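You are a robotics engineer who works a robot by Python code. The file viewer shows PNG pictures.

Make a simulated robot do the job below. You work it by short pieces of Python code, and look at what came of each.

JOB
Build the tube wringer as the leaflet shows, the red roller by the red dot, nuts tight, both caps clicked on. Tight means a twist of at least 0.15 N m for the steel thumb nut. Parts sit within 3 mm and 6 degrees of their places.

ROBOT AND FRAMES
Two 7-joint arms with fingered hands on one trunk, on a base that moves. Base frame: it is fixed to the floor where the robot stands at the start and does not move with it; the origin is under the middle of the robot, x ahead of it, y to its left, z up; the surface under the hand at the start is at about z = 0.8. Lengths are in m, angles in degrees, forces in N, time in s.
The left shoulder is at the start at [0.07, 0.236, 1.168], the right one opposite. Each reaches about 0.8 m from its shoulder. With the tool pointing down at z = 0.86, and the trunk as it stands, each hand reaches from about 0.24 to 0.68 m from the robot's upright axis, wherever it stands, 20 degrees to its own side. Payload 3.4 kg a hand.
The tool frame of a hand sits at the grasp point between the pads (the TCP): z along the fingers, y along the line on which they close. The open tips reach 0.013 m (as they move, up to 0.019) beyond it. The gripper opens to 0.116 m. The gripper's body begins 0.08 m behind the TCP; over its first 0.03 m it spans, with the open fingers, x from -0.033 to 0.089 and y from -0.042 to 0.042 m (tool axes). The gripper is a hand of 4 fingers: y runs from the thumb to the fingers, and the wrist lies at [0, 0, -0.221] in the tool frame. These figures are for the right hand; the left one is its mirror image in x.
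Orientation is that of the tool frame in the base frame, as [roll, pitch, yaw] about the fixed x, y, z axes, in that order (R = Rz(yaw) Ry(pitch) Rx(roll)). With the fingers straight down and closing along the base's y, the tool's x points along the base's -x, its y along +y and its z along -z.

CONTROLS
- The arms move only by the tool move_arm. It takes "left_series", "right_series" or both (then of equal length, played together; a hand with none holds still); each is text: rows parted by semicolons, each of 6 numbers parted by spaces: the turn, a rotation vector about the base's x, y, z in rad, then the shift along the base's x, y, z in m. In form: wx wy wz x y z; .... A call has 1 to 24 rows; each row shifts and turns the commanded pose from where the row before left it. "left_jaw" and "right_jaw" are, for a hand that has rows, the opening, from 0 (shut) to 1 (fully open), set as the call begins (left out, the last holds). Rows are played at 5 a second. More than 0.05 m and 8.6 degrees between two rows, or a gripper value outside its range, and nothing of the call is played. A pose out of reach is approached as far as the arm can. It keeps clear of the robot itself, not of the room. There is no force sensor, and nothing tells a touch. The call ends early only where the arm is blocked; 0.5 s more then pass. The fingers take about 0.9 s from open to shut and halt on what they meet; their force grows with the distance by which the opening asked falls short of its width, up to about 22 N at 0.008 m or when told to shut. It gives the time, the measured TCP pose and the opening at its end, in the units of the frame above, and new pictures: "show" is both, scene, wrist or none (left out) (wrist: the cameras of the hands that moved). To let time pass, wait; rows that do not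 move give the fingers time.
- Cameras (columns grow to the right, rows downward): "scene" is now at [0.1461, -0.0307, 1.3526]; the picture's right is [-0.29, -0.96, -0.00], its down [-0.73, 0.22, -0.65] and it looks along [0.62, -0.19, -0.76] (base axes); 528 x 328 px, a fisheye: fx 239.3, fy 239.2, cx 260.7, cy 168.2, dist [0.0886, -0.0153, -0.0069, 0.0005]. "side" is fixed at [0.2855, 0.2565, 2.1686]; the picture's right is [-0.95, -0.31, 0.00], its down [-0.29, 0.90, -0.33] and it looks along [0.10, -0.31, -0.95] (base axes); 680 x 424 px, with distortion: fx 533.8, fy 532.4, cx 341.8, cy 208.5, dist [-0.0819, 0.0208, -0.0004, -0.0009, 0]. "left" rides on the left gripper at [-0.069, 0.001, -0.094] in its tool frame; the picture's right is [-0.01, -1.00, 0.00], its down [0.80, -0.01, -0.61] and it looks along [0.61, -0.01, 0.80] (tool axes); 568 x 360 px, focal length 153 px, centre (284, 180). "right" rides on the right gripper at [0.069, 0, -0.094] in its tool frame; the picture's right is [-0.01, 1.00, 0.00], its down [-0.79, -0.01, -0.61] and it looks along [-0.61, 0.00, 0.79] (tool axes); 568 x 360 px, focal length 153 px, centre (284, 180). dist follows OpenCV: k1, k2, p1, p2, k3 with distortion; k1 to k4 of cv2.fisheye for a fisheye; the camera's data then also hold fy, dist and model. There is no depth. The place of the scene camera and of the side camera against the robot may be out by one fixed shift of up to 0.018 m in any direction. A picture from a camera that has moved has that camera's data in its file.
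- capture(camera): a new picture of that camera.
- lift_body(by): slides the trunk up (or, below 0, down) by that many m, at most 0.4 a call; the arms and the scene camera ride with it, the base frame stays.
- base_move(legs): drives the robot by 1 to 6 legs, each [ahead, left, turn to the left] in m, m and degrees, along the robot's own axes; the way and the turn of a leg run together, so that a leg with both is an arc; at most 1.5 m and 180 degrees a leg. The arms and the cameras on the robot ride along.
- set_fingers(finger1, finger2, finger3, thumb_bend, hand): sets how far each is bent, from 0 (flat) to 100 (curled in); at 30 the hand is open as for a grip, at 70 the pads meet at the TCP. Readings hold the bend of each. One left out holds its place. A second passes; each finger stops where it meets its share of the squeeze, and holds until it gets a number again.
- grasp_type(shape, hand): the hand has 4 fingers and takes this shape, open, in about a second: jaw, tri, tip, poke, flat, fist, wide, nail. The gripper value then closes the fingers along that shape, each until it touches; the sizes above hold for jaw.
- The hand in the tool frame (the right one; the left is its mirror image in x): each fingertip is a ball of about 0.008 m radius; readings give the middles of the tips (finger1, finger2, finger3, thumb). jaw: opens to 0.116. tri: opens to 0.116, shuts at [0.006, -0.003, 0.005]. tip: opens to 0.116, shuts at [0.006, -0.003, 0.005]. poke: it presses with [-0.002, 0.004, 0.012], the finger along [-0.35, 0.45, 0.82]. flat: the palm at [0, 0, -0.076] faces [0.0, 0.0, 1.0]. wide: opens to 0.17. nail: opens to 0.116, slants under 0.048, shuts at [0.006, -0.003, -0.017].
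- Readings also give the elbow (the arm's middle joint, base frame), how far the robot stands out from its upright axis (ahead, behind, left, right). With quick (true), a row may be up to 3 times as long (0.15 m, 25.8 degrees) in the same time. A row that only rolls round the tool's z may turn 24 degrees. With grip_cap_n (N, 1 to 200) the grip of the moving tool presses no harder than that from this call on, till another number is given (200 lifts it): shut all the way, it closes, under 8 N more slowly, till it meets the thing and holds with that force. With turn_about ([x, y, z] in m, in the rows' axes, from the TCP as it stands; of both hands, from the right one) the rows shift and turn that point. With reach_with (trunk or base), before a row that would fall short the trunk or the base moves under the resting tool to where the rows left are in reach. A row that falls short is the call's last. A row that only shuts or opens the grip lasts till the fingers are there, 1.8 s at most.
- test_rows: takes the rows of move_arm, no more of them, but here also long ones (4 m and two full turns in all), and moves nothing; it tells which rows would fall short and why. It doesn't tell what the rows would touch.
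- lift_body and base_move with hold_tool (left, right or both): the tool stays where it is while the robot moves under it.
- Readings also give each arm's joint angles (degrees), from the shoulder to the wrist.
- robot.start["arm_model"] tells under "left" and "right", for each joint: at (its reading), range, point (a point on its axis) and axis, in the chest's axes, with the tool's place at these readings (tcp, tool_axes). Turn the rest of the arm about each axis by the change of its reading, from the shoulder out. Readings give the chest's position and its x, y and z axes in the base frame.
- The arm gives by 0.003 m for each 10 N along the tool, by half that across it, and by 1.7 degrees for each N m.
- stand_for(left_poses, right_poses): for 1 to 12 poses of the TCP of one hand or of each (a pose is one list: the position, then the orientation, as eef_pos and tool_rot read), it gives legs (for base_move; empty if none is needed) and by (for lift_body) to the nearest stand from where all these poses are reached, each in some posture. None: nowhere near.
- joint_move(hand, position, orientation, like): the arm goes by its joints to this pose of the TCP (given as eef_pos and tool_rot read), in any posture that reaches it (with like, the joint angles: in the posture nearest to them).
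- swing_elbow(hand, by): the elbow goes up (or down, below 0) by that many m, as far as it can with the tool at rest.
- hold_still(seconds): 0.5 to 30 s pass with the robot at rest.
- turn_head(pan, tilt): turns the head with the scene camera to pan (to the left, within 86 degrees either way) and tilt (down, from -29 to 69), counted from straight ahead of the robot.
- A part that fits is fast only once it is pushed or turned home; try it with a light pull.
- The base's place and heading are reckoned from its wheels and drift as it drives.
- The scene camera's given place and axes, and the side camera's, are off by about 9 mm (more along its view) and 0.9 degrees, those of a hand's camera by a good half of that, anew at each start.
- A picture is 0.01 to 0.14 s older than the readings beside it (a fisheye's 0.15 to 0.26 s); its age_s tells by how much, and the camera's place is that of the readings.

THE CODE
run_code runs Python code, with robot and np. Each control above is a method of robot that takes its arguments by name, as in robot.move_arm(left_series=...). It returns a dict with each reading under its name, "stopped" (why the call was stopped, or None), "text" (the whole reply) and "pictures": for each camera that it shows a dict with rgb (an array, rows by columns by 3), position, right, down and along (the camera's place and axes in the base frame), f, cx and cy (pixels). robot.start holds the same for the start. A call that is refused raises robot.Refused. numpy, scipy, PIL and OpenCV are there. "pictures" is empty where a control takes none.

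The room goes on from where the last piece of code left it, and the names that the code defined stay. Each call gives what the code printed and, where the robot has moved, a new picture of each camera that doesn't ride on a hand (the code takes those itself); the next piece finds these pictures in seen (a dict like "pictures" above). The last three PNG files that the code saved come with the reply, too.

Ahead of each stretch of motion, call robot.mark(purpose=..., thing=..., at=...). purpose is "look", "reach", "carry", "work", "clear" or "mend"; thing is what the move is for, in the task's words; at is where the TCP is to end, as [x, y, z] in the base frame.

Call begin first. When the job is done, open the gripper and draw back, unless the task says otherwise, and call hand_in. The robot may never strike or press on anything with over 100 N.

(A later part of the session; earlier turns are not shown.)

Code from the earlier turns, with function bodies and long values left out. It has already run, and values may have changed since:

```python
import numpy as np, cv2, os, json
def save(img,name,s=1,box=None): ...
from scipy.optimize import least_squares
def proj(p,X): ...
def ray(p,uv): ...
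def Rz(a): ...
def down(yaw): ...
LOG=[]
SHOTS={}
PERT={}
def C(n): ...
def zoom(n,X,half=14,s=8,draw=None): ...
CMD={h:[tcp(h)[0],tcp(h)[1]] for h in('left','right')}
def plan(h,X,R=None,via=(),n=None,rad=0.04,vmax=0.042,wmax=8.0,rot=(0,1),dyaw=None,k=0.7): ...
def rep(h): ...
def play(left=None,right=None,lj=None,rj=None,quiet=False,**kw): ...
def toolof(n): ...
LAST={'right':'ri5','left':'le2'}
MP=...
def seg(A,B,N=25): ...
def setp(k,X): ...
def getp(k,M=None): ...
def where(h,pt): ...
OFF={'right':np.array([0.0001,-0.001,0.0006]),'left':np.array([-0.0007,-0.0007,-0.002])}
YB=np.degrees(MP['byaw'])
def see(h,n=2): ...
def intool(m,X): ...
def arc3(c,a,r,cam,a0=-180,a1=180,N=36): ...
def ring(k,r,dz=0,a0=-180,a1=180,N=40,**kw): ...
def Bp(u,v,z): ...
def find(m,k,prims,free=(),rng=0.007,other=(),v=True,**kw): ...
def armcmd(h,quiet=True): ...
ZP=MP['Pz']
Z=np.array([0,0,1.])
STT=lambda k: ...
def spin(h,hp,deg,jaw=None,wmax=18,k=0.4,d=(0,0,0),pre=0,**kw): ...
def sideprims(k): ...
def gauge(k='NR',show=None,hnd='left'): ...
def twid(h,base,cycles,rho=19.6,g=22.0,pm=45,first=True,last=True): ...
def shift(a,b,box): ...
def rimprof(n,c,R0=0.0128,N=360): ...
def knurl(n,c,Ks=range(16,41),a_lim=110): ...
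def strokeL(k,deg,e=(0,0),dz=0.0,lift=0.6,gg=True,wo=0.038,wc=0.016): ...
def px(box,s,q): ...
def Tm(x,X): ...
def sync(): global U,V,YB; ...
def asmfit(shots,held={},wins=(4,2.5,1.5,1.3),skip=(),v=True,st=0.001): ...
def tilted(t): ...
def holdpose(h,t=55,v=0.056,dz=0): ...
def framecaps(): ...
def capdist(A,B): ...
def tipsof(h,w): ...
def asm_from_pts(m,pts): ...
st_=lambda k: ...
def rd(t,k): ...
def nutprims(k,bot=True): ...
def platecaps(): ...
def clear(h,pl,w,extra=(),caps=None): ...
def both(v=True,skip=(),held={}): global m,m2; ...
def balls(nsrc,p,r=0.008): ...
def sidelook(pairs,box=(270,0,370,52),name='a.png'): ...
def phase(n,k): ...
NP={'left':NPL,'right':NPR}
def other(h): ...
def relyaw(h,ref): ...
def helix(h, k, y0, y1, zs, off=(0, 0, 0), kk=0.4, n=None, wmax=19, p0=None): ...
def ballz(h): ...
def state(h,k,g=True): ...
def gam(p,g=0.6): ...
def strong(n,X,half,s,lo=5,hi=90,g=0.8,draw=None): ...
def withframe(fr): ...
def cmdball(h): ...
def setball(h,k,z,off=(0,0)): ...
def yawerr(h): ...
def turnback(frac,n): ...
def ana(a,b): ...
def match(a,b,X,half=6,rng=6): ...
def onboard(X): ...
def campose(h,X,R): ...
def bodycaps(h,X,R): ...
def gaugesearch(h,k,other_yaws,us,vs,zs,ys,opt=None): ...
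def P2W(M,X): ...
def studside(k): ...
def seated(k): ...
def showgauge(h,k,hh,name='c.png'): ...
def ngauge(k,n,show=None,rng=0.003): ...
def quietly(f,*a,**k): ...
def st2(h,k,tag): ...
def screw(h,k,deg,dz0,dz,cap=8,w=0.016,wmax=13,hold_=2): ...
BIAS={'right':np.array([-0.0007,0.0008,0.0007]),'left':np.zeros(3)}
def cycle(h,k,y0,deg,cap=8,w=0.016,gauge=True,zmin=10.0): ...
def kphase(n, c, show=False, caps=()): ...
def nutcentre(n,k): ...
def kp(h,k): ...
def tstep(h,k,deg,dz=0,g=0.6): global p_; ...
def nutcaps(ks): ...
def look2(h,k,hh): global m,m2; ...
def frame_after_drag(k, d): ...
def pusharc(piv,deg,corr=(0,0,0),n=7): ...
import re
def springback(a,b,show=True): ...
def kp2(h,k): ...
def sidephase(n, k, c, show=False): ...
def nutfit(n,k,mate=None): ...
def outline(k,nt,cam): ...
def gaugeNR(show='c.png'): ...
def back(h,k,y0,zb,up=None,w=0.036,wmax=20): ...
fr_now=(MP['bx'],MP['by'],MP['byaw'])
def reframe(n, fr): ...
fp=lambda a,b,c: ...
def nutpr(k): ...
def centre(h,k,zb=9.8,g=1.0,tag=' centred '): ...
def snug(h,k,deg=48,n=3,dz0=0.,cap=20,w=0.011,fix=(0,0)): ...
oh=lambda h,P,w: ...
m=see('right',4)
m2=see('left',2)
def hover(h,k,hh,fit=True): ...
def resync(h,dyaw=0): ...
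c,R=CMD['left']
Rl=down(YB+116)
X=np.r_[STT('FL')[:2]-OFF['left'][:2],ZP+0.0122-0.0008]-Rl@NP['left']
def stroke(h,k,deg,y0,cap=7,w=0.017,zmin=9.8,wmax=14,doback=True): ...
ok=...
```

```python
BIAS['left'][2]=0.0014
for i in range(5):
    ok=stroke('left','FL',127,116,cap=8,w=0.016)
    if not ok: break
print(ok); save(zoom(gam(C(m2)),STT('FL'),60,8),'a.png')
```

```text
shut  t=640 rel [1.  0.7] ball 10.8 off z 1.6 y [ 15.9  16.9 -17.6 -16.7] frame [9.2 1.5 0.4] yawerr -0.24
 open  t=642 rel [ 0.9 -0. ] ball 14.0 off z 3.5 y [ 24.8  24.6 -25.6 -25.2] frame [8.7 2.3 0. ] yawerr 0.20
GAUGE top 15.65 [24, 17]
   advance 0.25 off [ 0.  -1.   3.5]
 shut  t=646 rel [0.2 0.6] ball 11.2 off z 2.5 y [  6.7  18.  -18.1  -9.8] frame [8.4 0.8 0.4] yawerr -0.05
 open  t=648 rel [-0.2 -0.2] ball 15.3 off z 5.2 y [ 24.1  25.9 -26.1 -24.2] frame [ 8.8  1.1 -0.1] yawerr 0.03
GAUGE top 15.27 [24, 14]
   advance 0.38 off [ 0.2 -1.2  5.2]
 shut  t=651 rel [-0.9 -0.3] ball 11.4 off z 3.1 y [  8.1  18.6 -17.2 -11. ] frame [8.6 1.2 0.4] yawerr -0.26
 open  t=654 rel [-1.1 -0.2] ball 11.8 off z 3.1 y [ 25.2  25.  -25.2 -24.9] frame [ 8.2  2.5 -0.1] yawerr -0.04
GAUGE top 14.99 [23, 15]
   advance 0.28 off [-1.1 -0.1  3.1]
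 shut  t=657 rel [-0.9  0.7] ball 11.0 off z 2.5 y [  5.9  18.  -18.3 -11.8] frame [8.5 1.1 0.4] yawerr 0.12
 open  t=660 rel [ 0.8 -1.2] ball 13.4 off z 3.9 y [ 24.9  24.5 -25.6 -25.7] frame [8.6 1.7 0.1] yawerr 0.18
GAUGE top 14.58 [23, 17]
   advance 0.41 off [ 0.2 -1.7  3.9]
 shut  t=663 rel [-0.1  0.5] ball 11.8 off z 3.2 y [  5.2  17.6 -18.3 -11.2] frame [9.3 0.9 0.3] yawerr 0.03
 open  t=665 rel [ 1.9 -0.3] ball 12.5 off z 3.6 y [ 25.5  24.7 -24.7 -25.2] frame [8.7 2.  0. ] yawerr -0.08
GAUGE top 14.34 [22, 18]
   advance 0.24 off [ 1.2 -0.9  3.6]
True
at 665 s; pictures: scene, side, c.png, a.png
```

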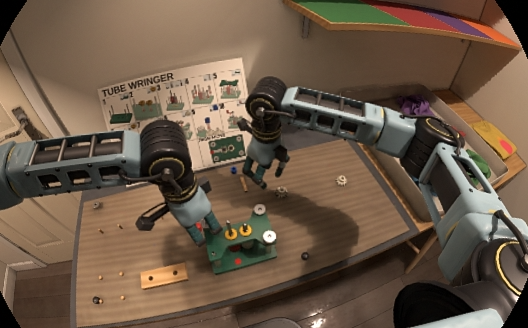

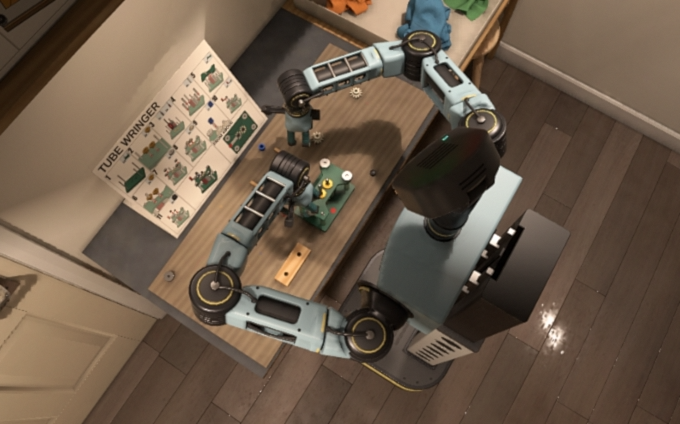

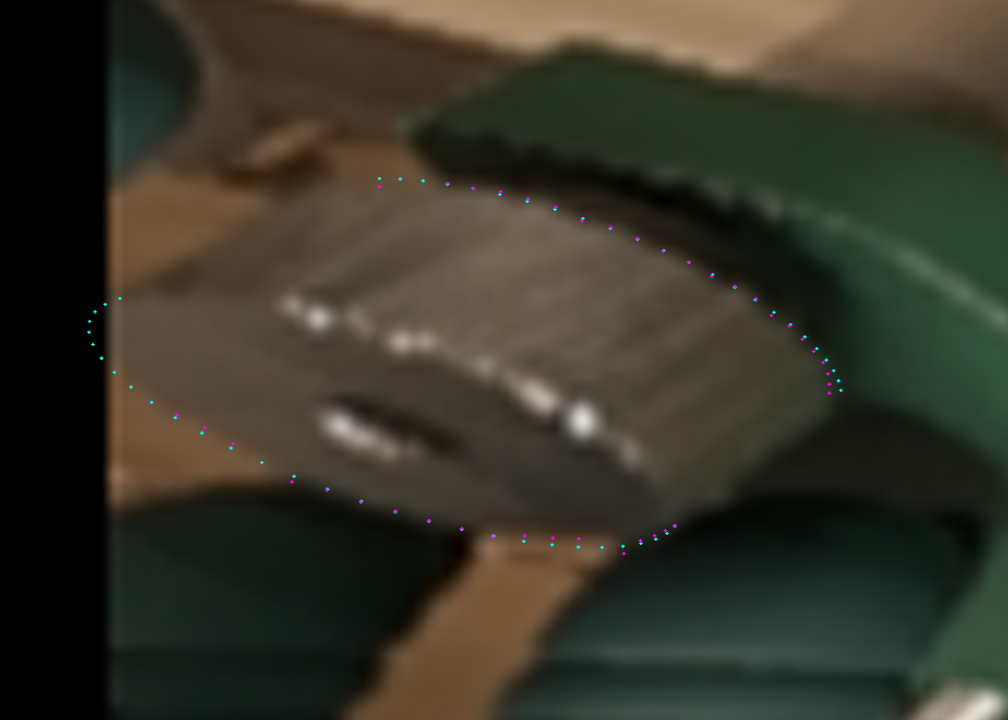

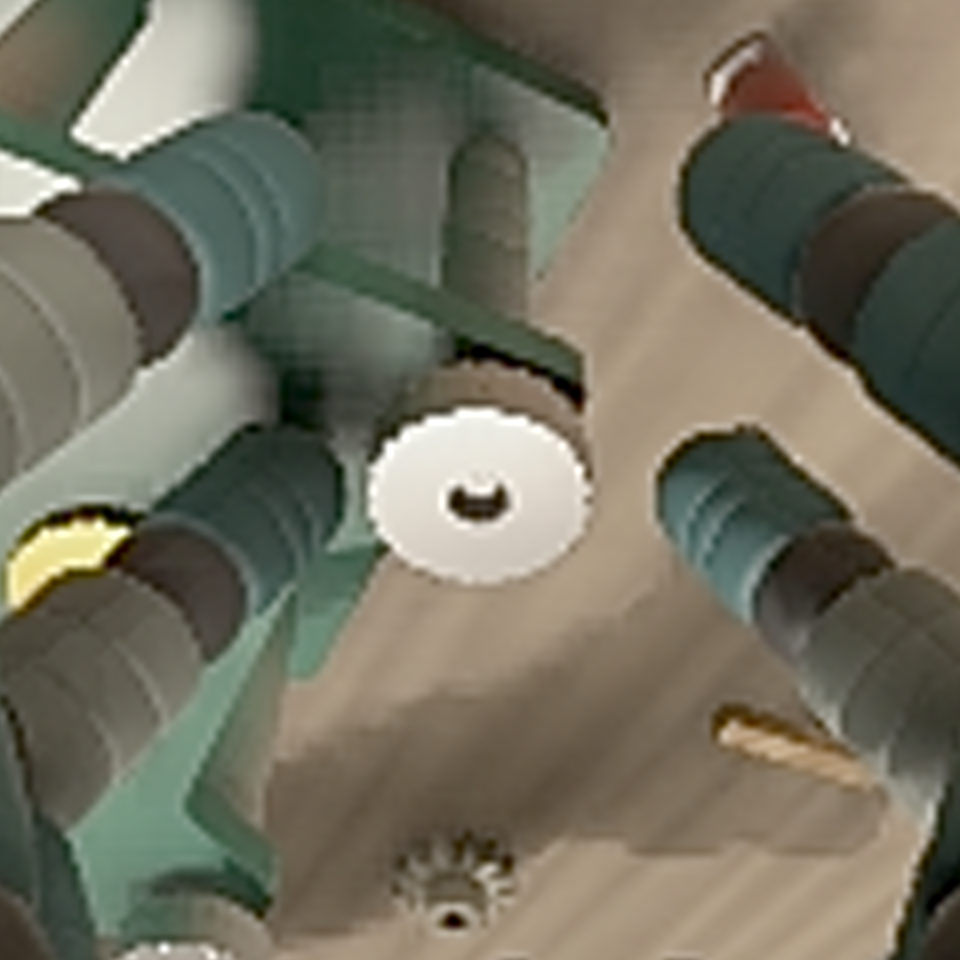

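```python
rep('left'); print((armcmd('left')-CMD['left'][0])*1000,(armcmd('left')-CMD['left'][0])*1000, PERT[m2][:3]*1000, cmdball('left'))
print([ (re.search(r'time: ([0-9.]+)',tx).group(1), re.search(r'left_eef_pos: (.*)',tx).group(1), re.search(r'chest position: (.*)',tx).group(1)) for a,tx in LOG[-8:]])
```

```text
left t=665.4 [ 0.5294 -0.1231  0.9148] yaw 101.9 err mm [ 1.1 -0.8  3.5] deg [-0.2 -0.2 -0. ] w 0.0339 q [100, 24, -105, 112, -86, 76, 112] chest z 1.1701
[-0.2869 -0.3131  3.6212] [-0.2869 -0.3131  3.6212] [-0.1171 -0.7605  0.3726] 8.399999999999963
[('645.7', '[0.5486, -0.1491, 0.913]', '[0.1573, -0.0593, 1.1718]'), ('648.3', '[0.5268, -0.1224, 0.9168]', '[0.1556, -0.0597, 1.1731]'), ('651.4', '[0.547, -0.1502, 0.9137]', '[0.1564, -0.0588, 1.169]'), ('654.0', '[0.5268, -0.1222, 0.9136]', '[0.157, -0.0595, 1.1662]'), ('657.0', '[0.5475, -0.1482, 0.9128]', '[0.1569, -0.0584, 1.1712]'), ('659.7', '[0.5281, -0.1236, 0.9155]', '[0.1564, -0.0597, 1.1699]'), ('662.8', '[0.5483, -0.1486, 0.9137]', '[0.1562, -0.0597, 1.1677]'), ('665.4', '[0.5294, -0.1231, 0.9148]', '[0.1563, -0.059, 1.1701]')]
at 665 s; pictures: scene, side
```

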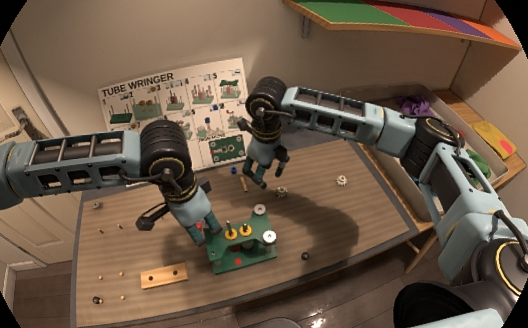

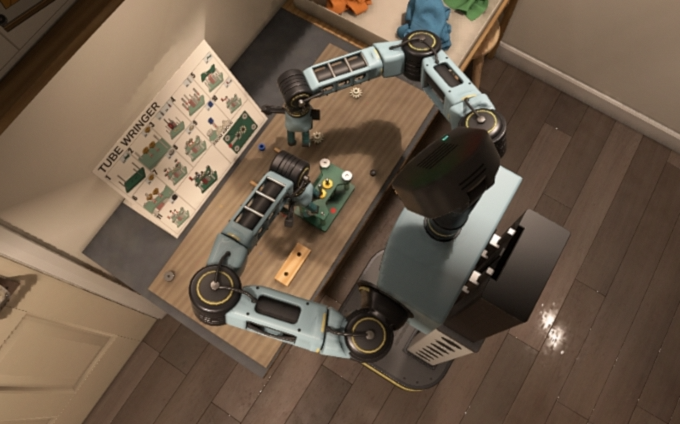

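```python
def rs(h):
    a=armcmd(h); d=a-CMD[h][0]
    if np.abs(d).max()>0.0007: CMD[h][0]=a; OFF[h]=OFF[h]-d; print('   resync',(d*1000).round(1))
def stroke(h,k,deg,y0,cap=8,w=0.016,zmin=9.9,wmax=14,doback=True):
    rs(h); nt=MP['nt']*1000; zb=max(zmin,nt-5.0); b=(where(h,NP[h])[2]-ZP)*1000
    r=screw(h,k,deg,np.clip(0.8*(zb-b),-2.0,0.7),-deg/360 if zb>zmin+0.3 else 0,cap=cap,w=w,wmax=wmax)
    e,b,fr,y=st2(h,k,' shut ')
    if r['stopped'] or np.abs(e[:2]).max()>5: print('CHECK'); return False
    if not doback: return True
    zb=max(zmin,nt-5.0-deg/360); rs(h)
    back(h,k,y0,zb-BIAS[h][2]*1000,w=0.034,wmax=21)
    e2,b2,fr2,_=st2(h,k,' open '); ngauge(k,LAST[other(h)],'c.png',rng=0.001); print('   advance %.2f'%(nt-MP['nt']*1000),'off',(OFF[h]*1000).round(1))
    BIAS[h][:2]=0.6*BIAS[h][:2]+0.4*OFF[h][:2]
    return np.abs(e2[:2]).max()<4 and np.abs(fr2-fr).max()<2.5
BIAS['left'][2]=0.0003
for i in range(4):
    n0=MP['nt']; ok=stroke('left','FL',127,116)
    if not ok or n0-MP['nt']<0.0001: break
print(ok); save(zoom(gam(C(m2)),STT('FL'),60,8),'a.png')
```

```text
resync [-0.3 -0.3  3.6]
 shut  t=668 rel [-1.4 -0.2] ball 11.4 off z -0.5 y [  7.6  18.7 -16.9 -10.3] frame [9.2 0.8 0.3] yawerr 0.06
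 open  t=672 rel [-0.6 -1.7] ball 11.7 off z 1.5 y [ 24.2  25.2 -25.5 -25.4] frame [ 8.4  1.6 -0.2] yawerr 0.21
GAUGE top 14.00 [23, 19]
   advance 0.34 off [-0.9 -2.2  1.5]
 shut  t=675 rel [1.6 0.1] ball 8.9 off z 0.2 y [ 16.3  15.7 -16.3 -15.5] frame [8.7 0.8 0.4] yawerr -0.25
 open  t=679 rel [ 1.2 -0.6] ball 11.0 off z 0.9 y [ 24.8  25.  -25.4 -24.9] frame [7.9 2.9 0.9] yawerr -0.08
GAUGE top 13.77 [23, 17]
   advance 0.23 off [-0.2  0.1  0.9]
 shut  t=683 rel [ 1.1 -0.3] ball 10.6 off z 0.8 y [ 15.4  17.1 -16.7 -15.8] frame [8.2 1.6 1.1] yawerr -0.23
 open  t=685 rel [ 0.7 -0.8] ball 11.2 off z 0.3 y [ 24.4  25.2 -24.6 -25.3] frame [8.4 2.4 0.9] yawerr 0.24
GAUGE top 13.54 [23, 20]
   advance 0.23 off [ 0.7 -1.2  0.3]
 shut  t=689 rel [-0.9  0.6] ball 10.2 off z 0.6 y [ 15.5  17.6 -17.8 -16.3] frame [8.3 2.6 1.2] yawerr -0.08
 open  t=692 rel [-0.  0.] ball 11.0 off z 0.2 y [ 24.5  25.  -24.7 -24.3] frame [7.9 2.7 0.6] yawerr 0.09
GAUGE top 13.58 [24, 19]
   advance -0.04 off [ 0.1 -1.4  0.2]
True
at 692 s; pictures: scene, side, c.png, a.png
```

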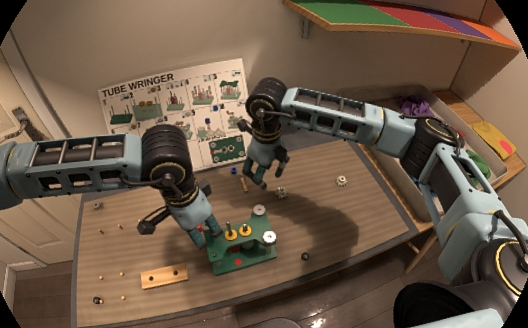

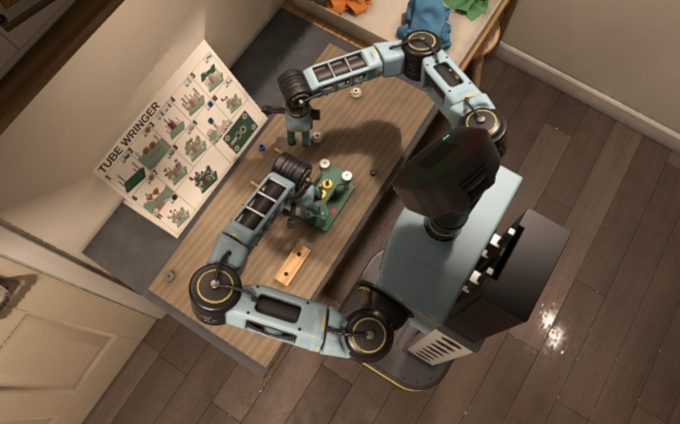

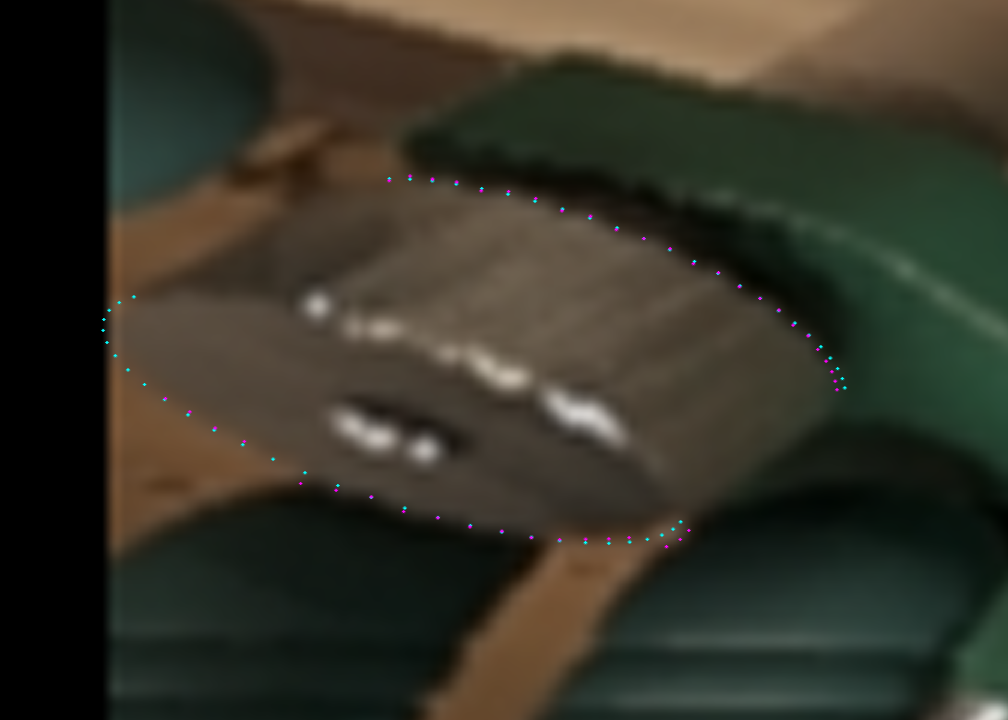

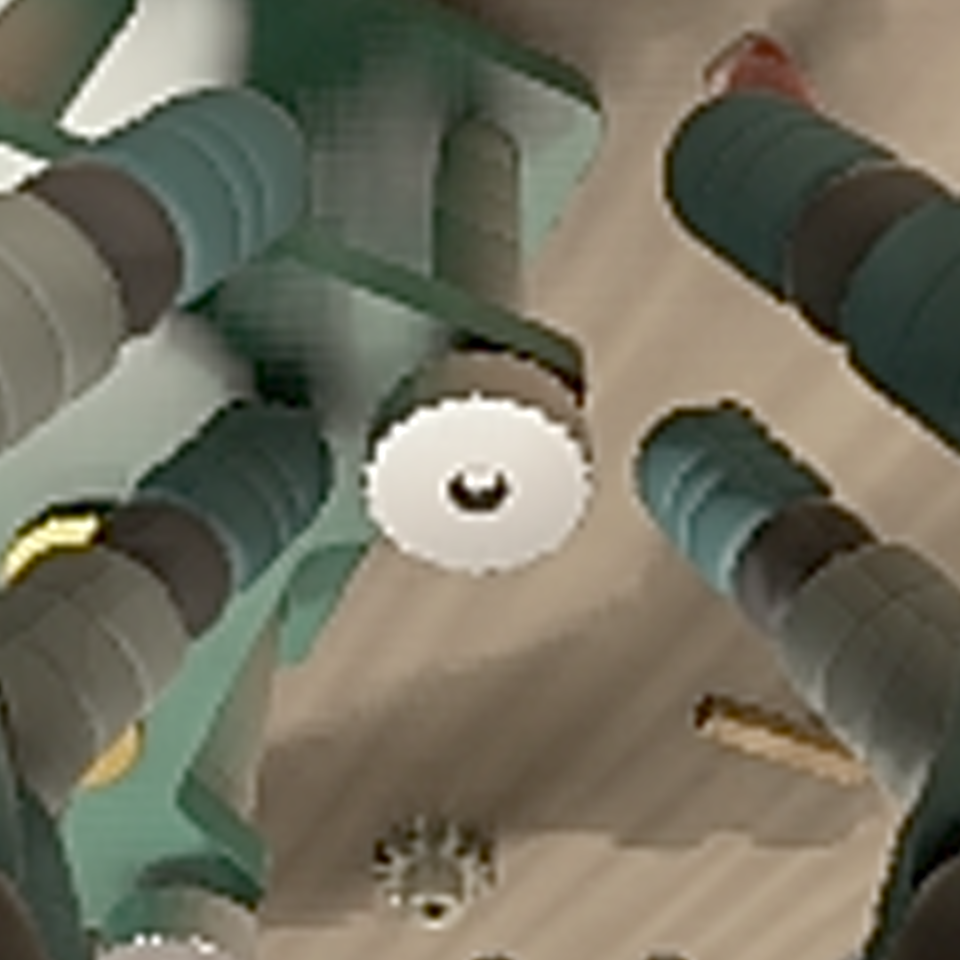

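```python
Rn=[n for n in SHOTS if n.startswith('ri') and n.endswith('_')]; Rn.sort(key=lambda n:int(n[2:-1]))
pick=lambda t:min(Rn,key=lambda n:abs(SHOTS[n]['st']['time']-t))
mm=see('right',12); PERT[mm]=PERT[m].copy()
ims=[strong(n,np.r_[STT('FL')[:2],ZP+0.004],26,12,lo=4,hi=60,g=0.7) for n in (pick(610.9),pick(637),pick(665.4),mm)]
save(np.vstack([np.hstack(ims[:2]),np.hstack(ims[2:])]),'a.png')
cam=C(mm)['position']; S=np.r_[STT('FL')[:2],ZP]
save(strong(mm,S+[0,0,0.004],34,16,lo=4,hi=70,g=0.7,draw=[(arc3(S,Z,0.007,cam,100,260,16),(255,255,0)),(arc3(S+[0,0,0.0045],Z,0.0127,cam,100,260,24),(0,255,255)),(np.vstack([seg(P2W(MP,[-0.0695,0.044,0]),P2W(MP,[-0.05,0.044,0]),8),seg(P2W(MP,[0.0695,0.044,0]),P2W(MP,[0.05,0.044,0]),8),seg(Bp(0.0438,0.05,ZP),Bp(0.0438,0.066,ZP),8),seg(Bp(0.0438,0.05,ZP-0.008),Bp(0.0438,0.066,ZP-0.008),8),seg(Bp(0.04,0.0695,ZP),Bp(0.0,0.0695,ZP),10)]),(255,0,255))]),'b.png')
```

```text
at 692 s; pictures: a.png, b.png
```

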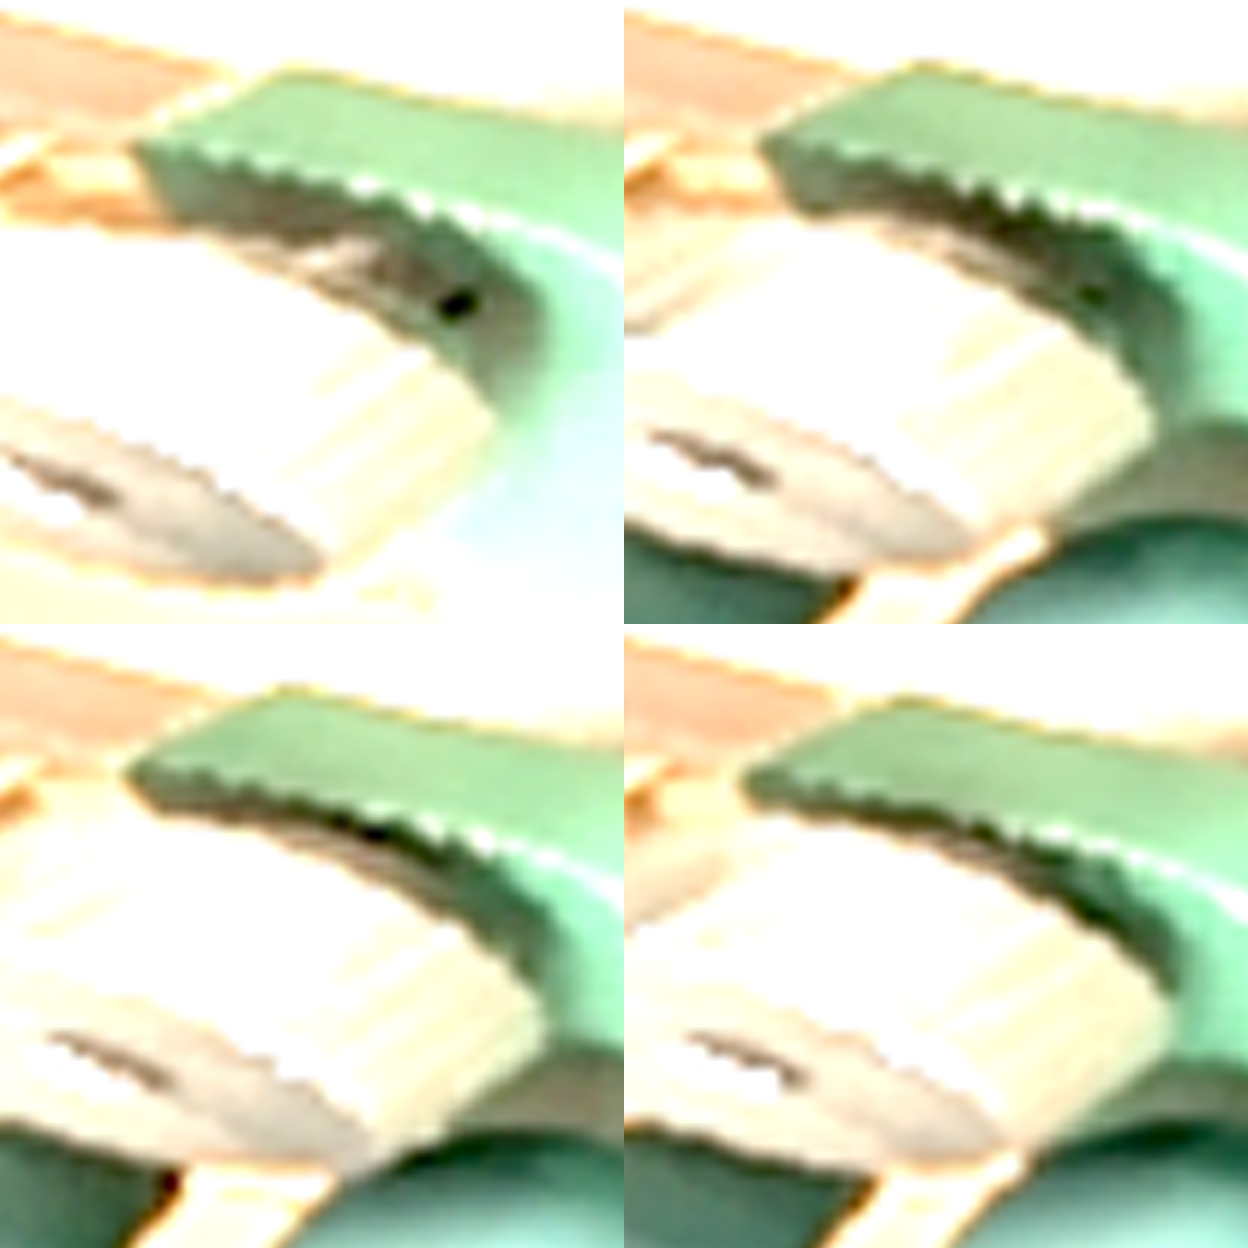

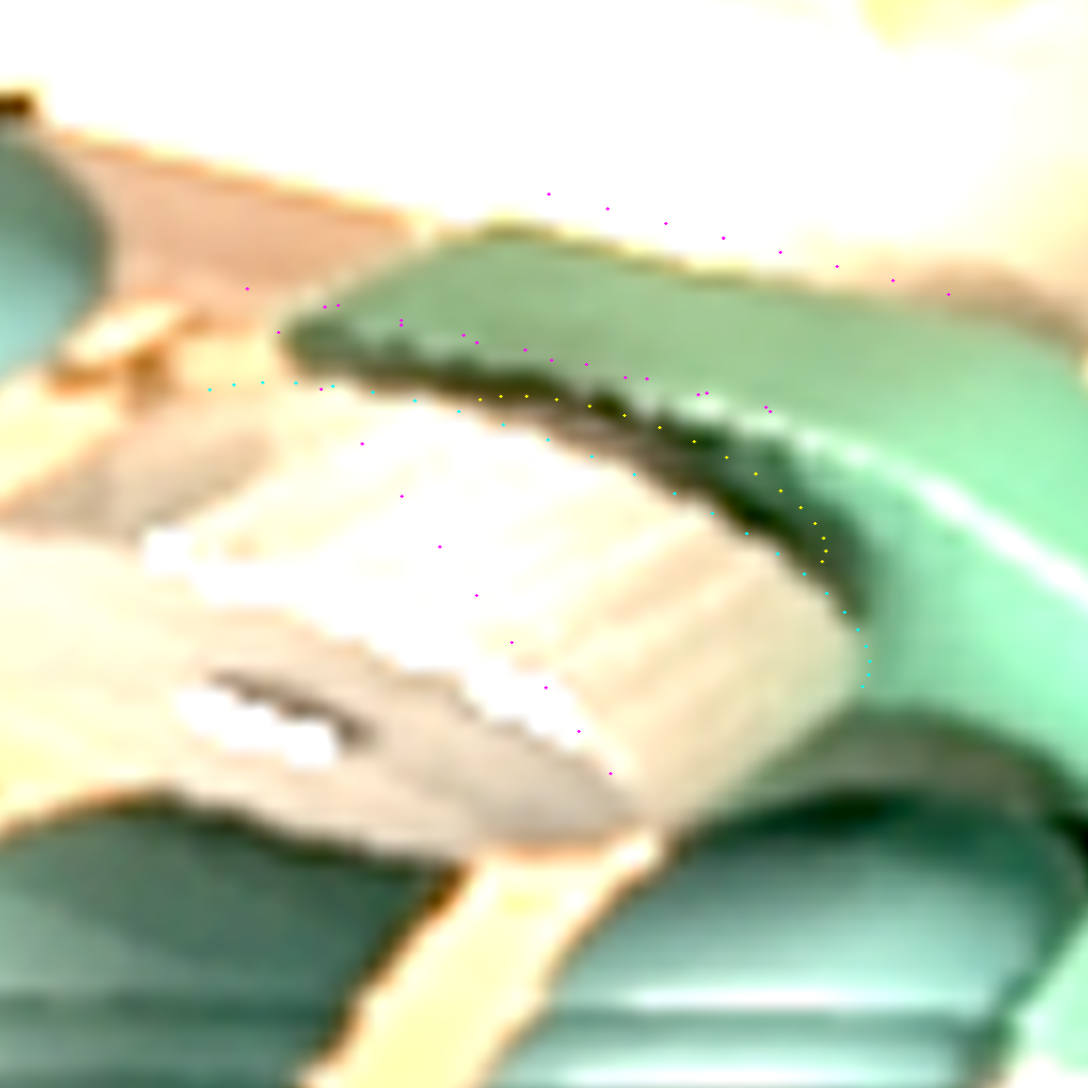

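```python
def studdepth(n,k,fr=None,show=True,r_st=0.00196):
    # renders nut top + hole + stud end for several depths and matches brightness
    keep=(MP['bx'],MP['by'],MP['byaw'])
    if fr is not None: withframe(fr)
    setp('H',np.r_[STT(k)[:2],ZP+0.0128]); MP.update(Htx=0,Hty=0); quietly(find,n,'H',[ring('H',0.0126)],rng=0.002); c=getp('H').copy(); withframe(keep)
    p=C(n); uv0=proj(p,c)[0]; u0,v0=np.round(uv0).astype(int); hw=9; s=6
    g=(np.arange((2*hw+1)*s)+0.5)/s-0.5-hw; UU,VV=np.meshgrid(u0+g,v0+g); uv=np.c_[UU.ravel(),VV.ravel()]; d=ray(p,uv); cam=p['position']
    img=p['rgb'][v0-hw:v0+hw+1,u0-hw:u0+hw+1].astype(float).mean(2); lin=(img/255)**2.2
    def rad(z,dx): X=cam+d*((z-cam[2])/d[:,2])[:,None]; return np.hypot(X[:,0]-c[0]-dx[0],X[:,1]-c[1]-dx[1])
    def model(x):
        dx=x[:2]; r0=rad(c[2],dx); hole=1/(1+np.exp((r0-x[3])/4e-5)); st=hole/(1+np.exp((rad(c[2]-x[2],dx)-r_st)/4e-5))
        B=[cv2.GaussianBlur(a.reshape(UU.shape),(0,0),x[4]*1000*s).reshape(2*hw+1,s,2*hw+1,s).mean((1,3)) for a in(1-hole,hole-st,st)]
        return B,r0.reshape(2*hw+1,s,2*hw+1,s).mean((1,3))<0.0046
    msk=model([0,0,0.0015,0.003,0.0005])[1]
    def f(x):
        B,_=model(x); A=np.stack([b[msk] for b in B],1); co=np.linalg.lstsq(A,img[msk],rcond=None)[0]; f.co=co; f.im=sum(b*k_ for b,k_ in zip(B,co)); return A@co-img[msk]
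    best=min((least_squares(f,[0,0,d0,0.003,0.0005],x_scale=1e-4,diff_step=None,bounds=([-0.001,-0.001,0,0.0024,0.0002],[0.001,0.001,0.005,0.0036,0.0012])) for d0 in(0.001,0.0025)),key=lambda r:r.cost); f(best.x)
    el=np.degrees(np.arctan2(np.hypot(*(cam-c)[:2]),cam[2]-c[2]))
    print(n,k,'t',p['st']['time'],'view %.0f'%el,'depth %.2f hole r %.2f blur %.2f'%tuple(best.x[2:]*1000),'shift',(best.x[:2]*1000).round(2),'levels',f.co.round(),'rms %.1f'%np.sqrt(2*best.cost/msk.sum()))
    return cv2.resize(np.vstack([img,f.im]).astype(np.float32),None,fx=10,fy=10,interpolation=cv2.INTER_NEAREST)
m2=see('left',8); PERT[m2]=PERT[[n for n in SHOTS if n.startswith('le') and n in PERT and n!=m2][-1]].copy()
Ln=[n for n in SHOTS if n.startswith('le') and n.endswith('_') and n in PERT]; pickL=lambda t:min(Ln,key=lambda n:abs(SHOTS[n]['st']['time']-t))
ims=[studdepth('ri352_x','FR',fr_now),studdepth('ri350_x','FR',fr_now),studdepth('ri362_x','FR',fr_now),studdepth(m2,'FL'),studdepth(pickL(685),'FL'),studdepth(pickL(665.4),'FL'),studdepth(pickL(610.9),'NR'),studdepth(pickL(610.9),'FR')]
save(np.clip(np.hstack(ims),0,255),'a.png'); save(C(m2)['rgb'],'b.png',2)
```

```text
ri352_x FR t 552.8 view 35 depth 1.85 hole r 3.23 blur 0.63 shift [ 0.12 -0.22] levels [186.  26. 197.] rms 10.7
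ri350_x FR t 551.5 view 35 depth 1.89 hole r 3.29 blur 0.58 shift [ 0.15 -0.21] levels [186.  33. 198.] rms 12.7
ri362_x FR t 566.4 view 10 depth 1.87 hole r 3.38 blur 0.53 shift [ 0.1 -0. ] levels [233.  60. 247.] rms 17.2
le463_ FL t 691.7 view 40 depth 2.13 hole r 3.39 blur 0.20 shift [ 0.13 -0.15] levels [215.  -1. 221.] rms 20.3
le456_ FL t 685.2 view 40 depth 2.05 hole r 3.40 blur 0.20 shift [0.04 0.05] levels [215.   0. 222.] rms 16.0
le444_ FL t 665.4 view 40 depth 2.98 hole r 3.44 blur 0.20 shift [ 0.08 -0.06] levels [220.   9. 219.] rms 18.3
code295:11: RuntimeWarning: overflow encountered in exp
  dx=x[:2]; r0=rad(c[2],dx); hole=1/(1+np.exp((r0-x[3])/4e-5)); st=hole/(1+np.exp((rad(c[2]-x[2],dx)-r_st)/4e-5))
le406_ NR t 610.9 view 58 depth 0.09 hole r 2.83 blur 1.20 shift [-1.    0.11] levels [29. 12. 35.] rms 0.5
le406_ FR t 610.9 view 58 depth 2.00 hole r 3.25 blur 0.20 shift [ 0.63 -0.48] levels [149.   7. 135.] rms 40.6
at 692 s; pictures: a.png, b.png
```

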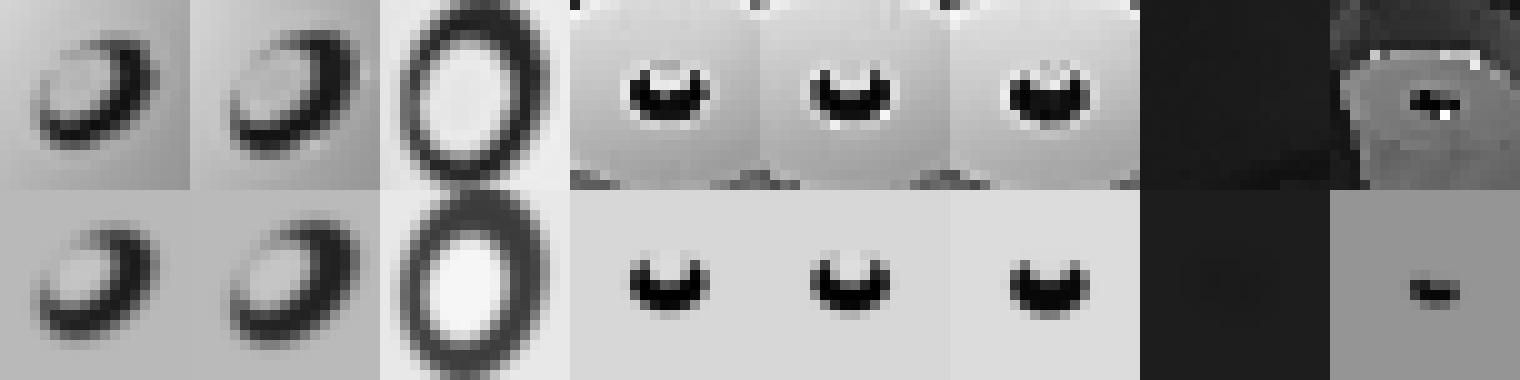

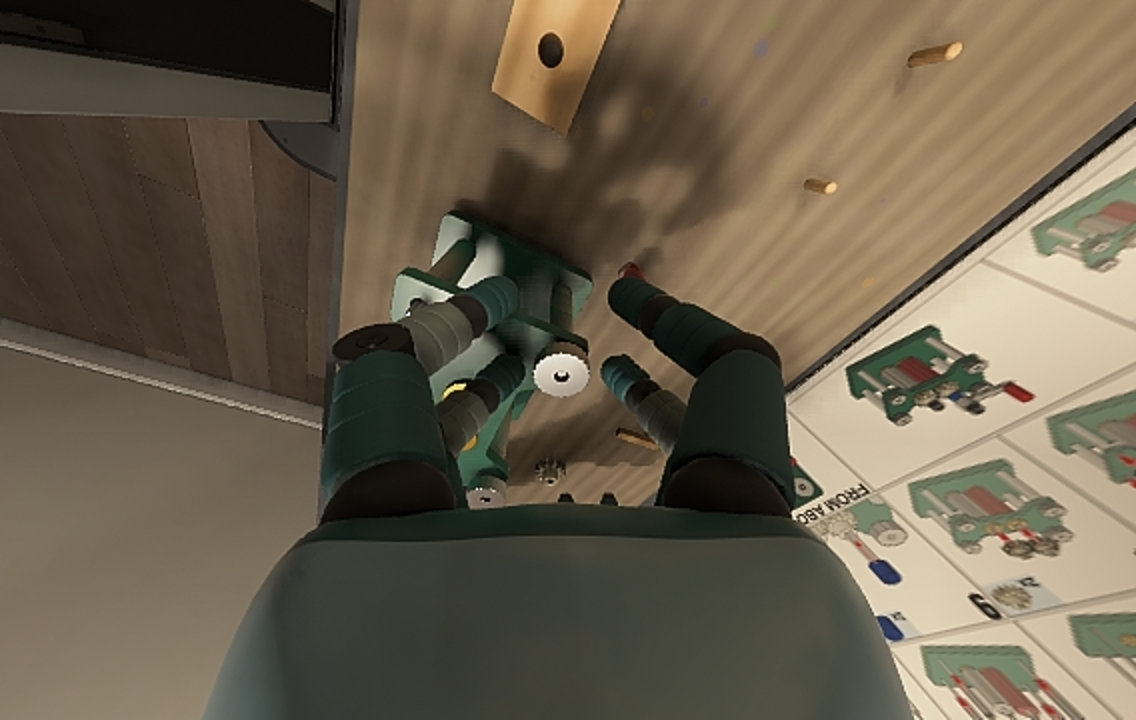

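```python
MP['nt']=0.0128; rs('left'); p_=kp('left','FL')
def firm(h,k,deg,n,zb=9.8,cap=19,w=0.012):
    global p_
    rs(h); x=intool(LAST[h],nutcentre(LAST[h],k)); b=(where(h,NP[h])[2]-ZP)*1000
    fix=np.clip(0.8*(x[:2]-NP[h][:2])*1000,-2.5,2.5); print('fix',fix.round(1),'ball %.1f'%b)
    a,b_=snug(h,k,deg,n,dz0=np.clip(zb-b,-2,0.8),cap=cap,w=w,fix=fix)
    if b_ is None: return
    xa=None
    st2(h,k,' open '); p1=kp(h,k); print('moved (mod 15) %.1f of %.0f'%((p_-p1+2)%15-2,deg)); p_=p1
    save(np.hstack([zoom(gam(C(a)),STT(k),32,9),zoom(gam(C(LAST[h])),STT(k),32,9)]),'a.png')
firm('left','FL',54,5)
ngauge('FL',m,'c.png',rng=0.0015); MP['nt']=0.0128; _=studdepth(m2,'FL')
```

```text
phase rel frame 10.9 [(12.5, 0.13, 160), (11.6, 0.12, 117), (12.1, 0.13, 277)] nut in tool [18.3  0.5  2.4]
fix [-0.6  0.2] ball 9.9
held: lag deg [-0.55 -0.18  0.27] off [ 0.5  0.4 -0.7] y [  3.3  16.6 -17.5  -7.8] z [-0.3  3.6  4.   1.3] None
 open  t=700 rel [-0.6  2.8] ball 10.5 off z 0.7 y [ 25.5  24.5 -26.5 -25. ] frame [7.8 2.4 0.6] yawerr 0.04
   phase rel frame 12.8 [(14.9, 0.06, 160), (13.6, 0.16, 124), (14.0, 0.1, 284)] nut in tool [20.8 -1.4  2.6]
moved (mod 15) -1.9 of 54
GAUGE top 13.53 [10, 11]
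le466_ FL t 699.9 view 41 depth 1.86 hole r 3.23 blur 0.20 shift [-0.    0.12] levels [244.  39. 256.] rms 30.8
at 700 s; pictures: scene, side, a.png, c.png
```

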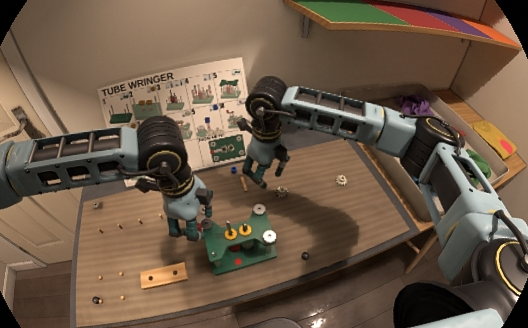

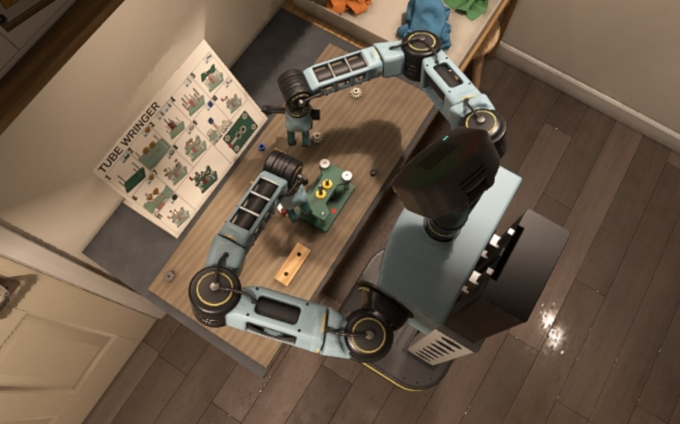

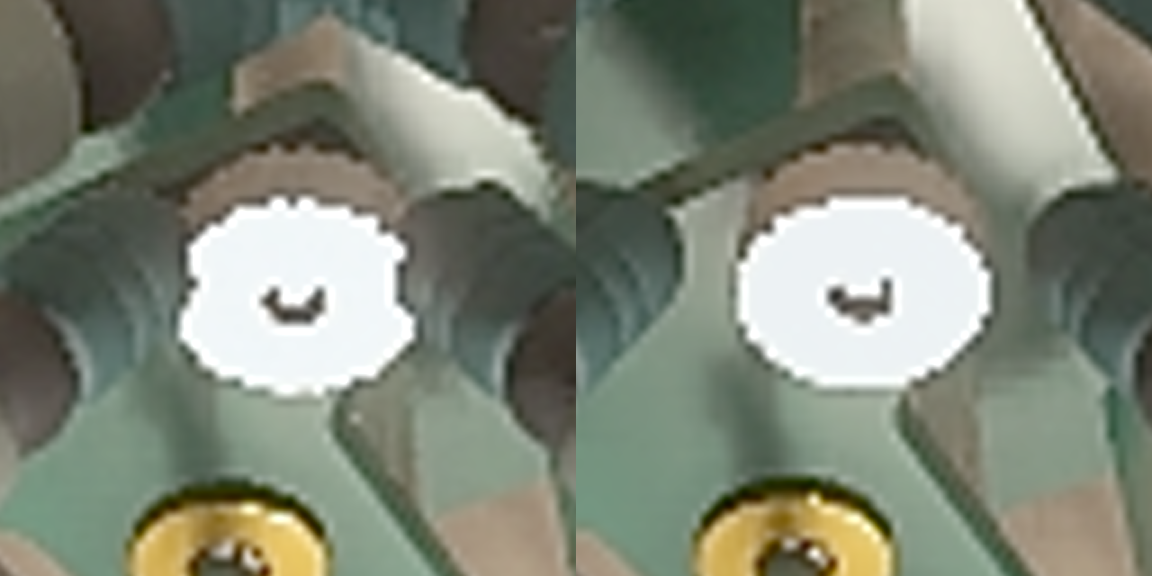

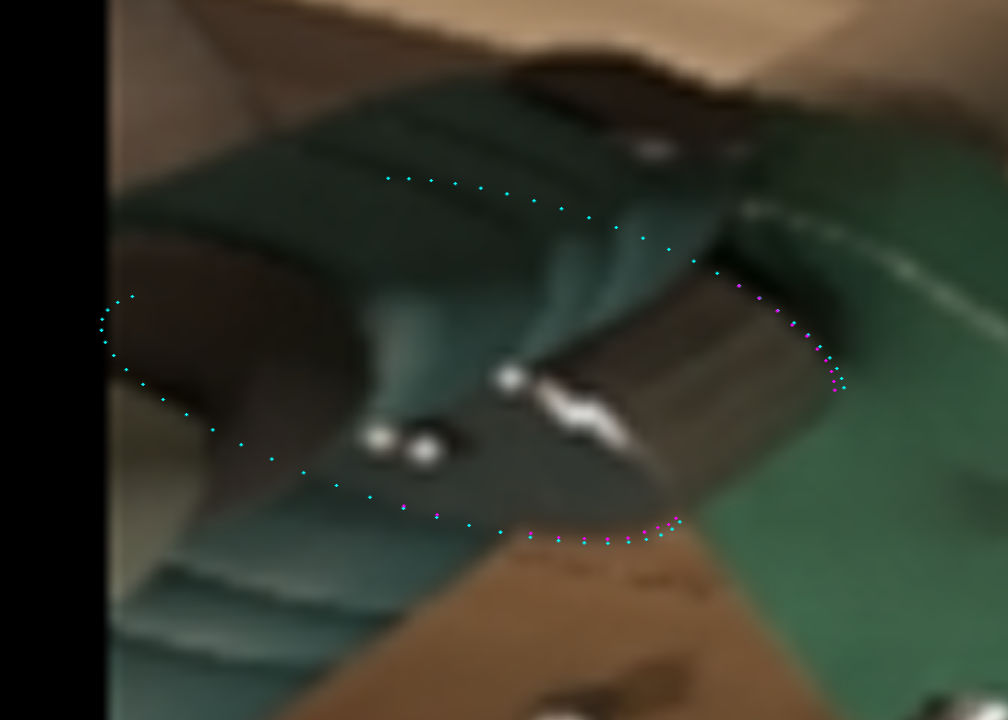

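```python
mA=see('right',8); PERT[mA]=PERT[m].copy()
firm('left','FL',37.5,3,cap=22,w=0.008)
mB=see('right',8); PERT[mB]=PERT[m].copy()
save(np.hstack([strong(n,np.r_[STT('FL')[:2],ZP+0.008],30,7,lo=4,hi=130,g=0.8) for n in (mm,mA,mB)]),'b.png'); _=studdepth(m2,'FL')
```

```text
fix [ 1.4 -1.3] ball 10.1
held: lag deg [-0.31  0.04  0.37] off [-0.6 -0.2  0. ] y [  3.6  14.5 -14.3  -8.8] z [0.9 4.5 4.9 2.4] None
 open  t=703 rel [-0.7 -1.9] ball 8.9 off z 0.5 y [ 25.1  25.2 -25.7 -24.9] frame [8.6 3.  1.6] yawerr -0.16
   phase rel frame 4.0 [(6.1, 0.11, 160), (6.3, 0.22, 126), (6.2, 0.16, 286)] nut in tool [17.2  0.4  1.7]
moved (mod 15) 8.7 of 38
le471_ FL t 703.1 view 40 depth 1.79 hole r 3.27 blur 0.20 shift [ 0.2  -0.05] levels [127.   6. 123.] rms 26.7
at 703 s; pictures: scene, side, a.png, b.png
```

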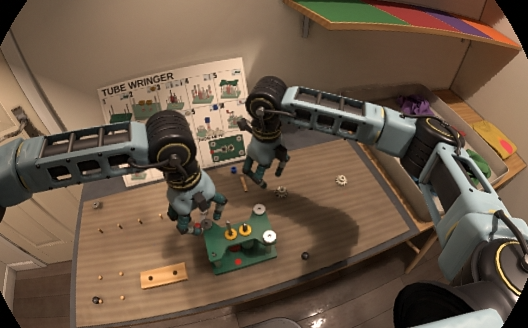

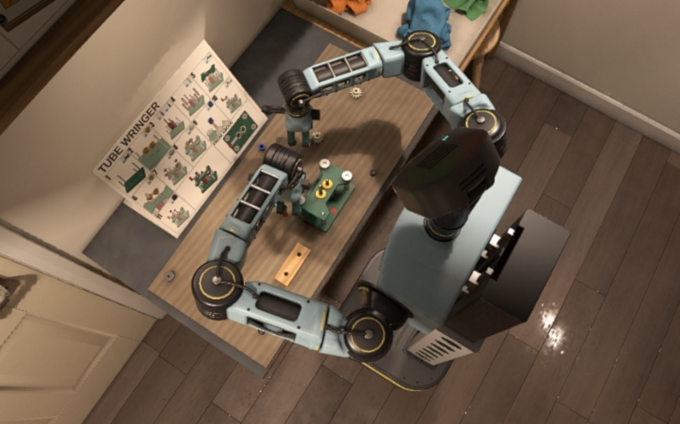

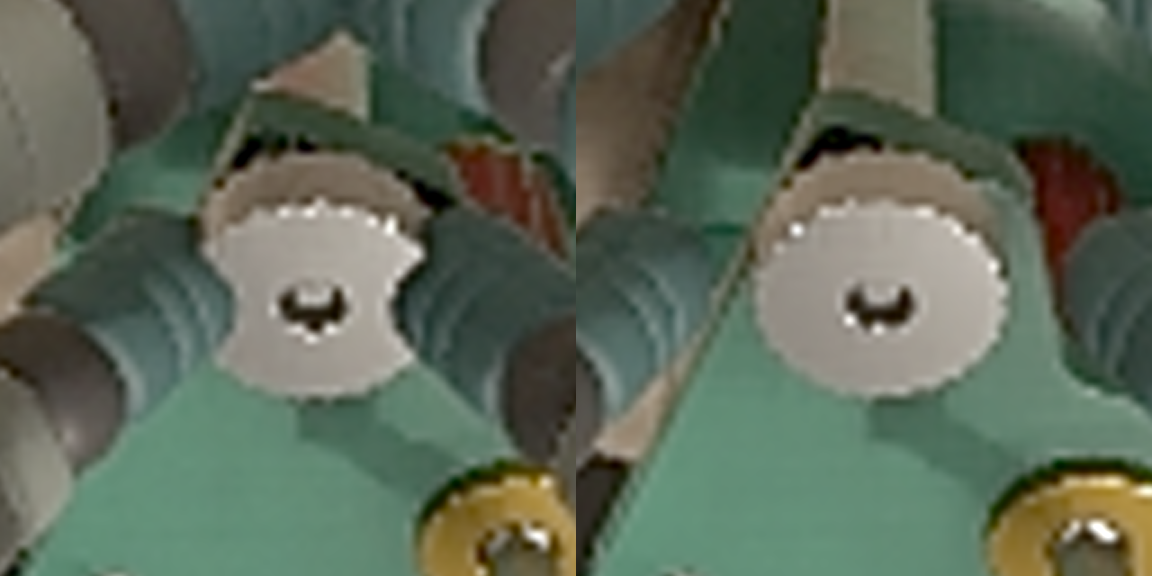

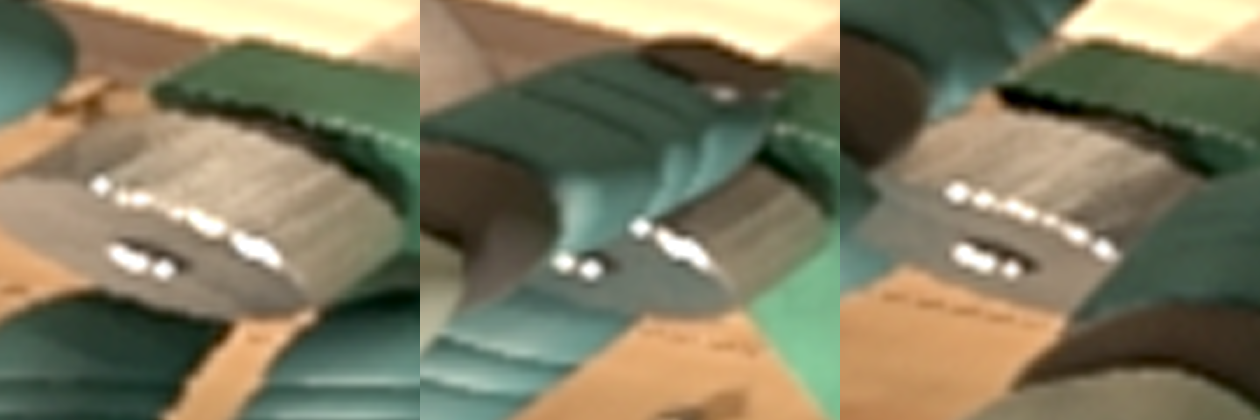

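```python
firm('left','FL',26,2,cap=22,w=0.008)
mC=see('right',8); PERT[mC]=PERT[m].copy()
save(np.hstack([strong(n,np.r_[STT('FL')[:2],ZP+0.008],30,9,lo=4,hi=130,g=0.8) for n in (mB,mC)]),'b.png'); _=studdepth(m2,'FL')
```

```text
fix [-1.5  0.2] ball 9.2
held: lag deg [-0.22  0.37  0.27] off [-0.6  1.   0.6] y [  3.7  17.4 -17.2  -8.1] z [-1.9  3.8  3.8 -0.1] None
 open  t=706 rel [1.2 1.5] ball 11.0 off z 1.2 y [ 25.4  25.2 -26.  -24.9] frame [7.9 2.3 1.1] yawerr -0.12
   phase rel frame 3.7 [(5.5, 0.1, 114), (5.4, 0.22, 130), (5.4, 0.16, 244)] nut in tool [20.  -1.3  2.7]
moved (mod 15) 0.4 of 26
le476_ FL t 706.0 view 41 depth 1.41 hole r 3.60 blur 0.20 shift [ 0.82 -0.3 ] levels [85. 20. 75.] rms 29.0
at 706 s; pictures: scene, side, a.png, b.png
```

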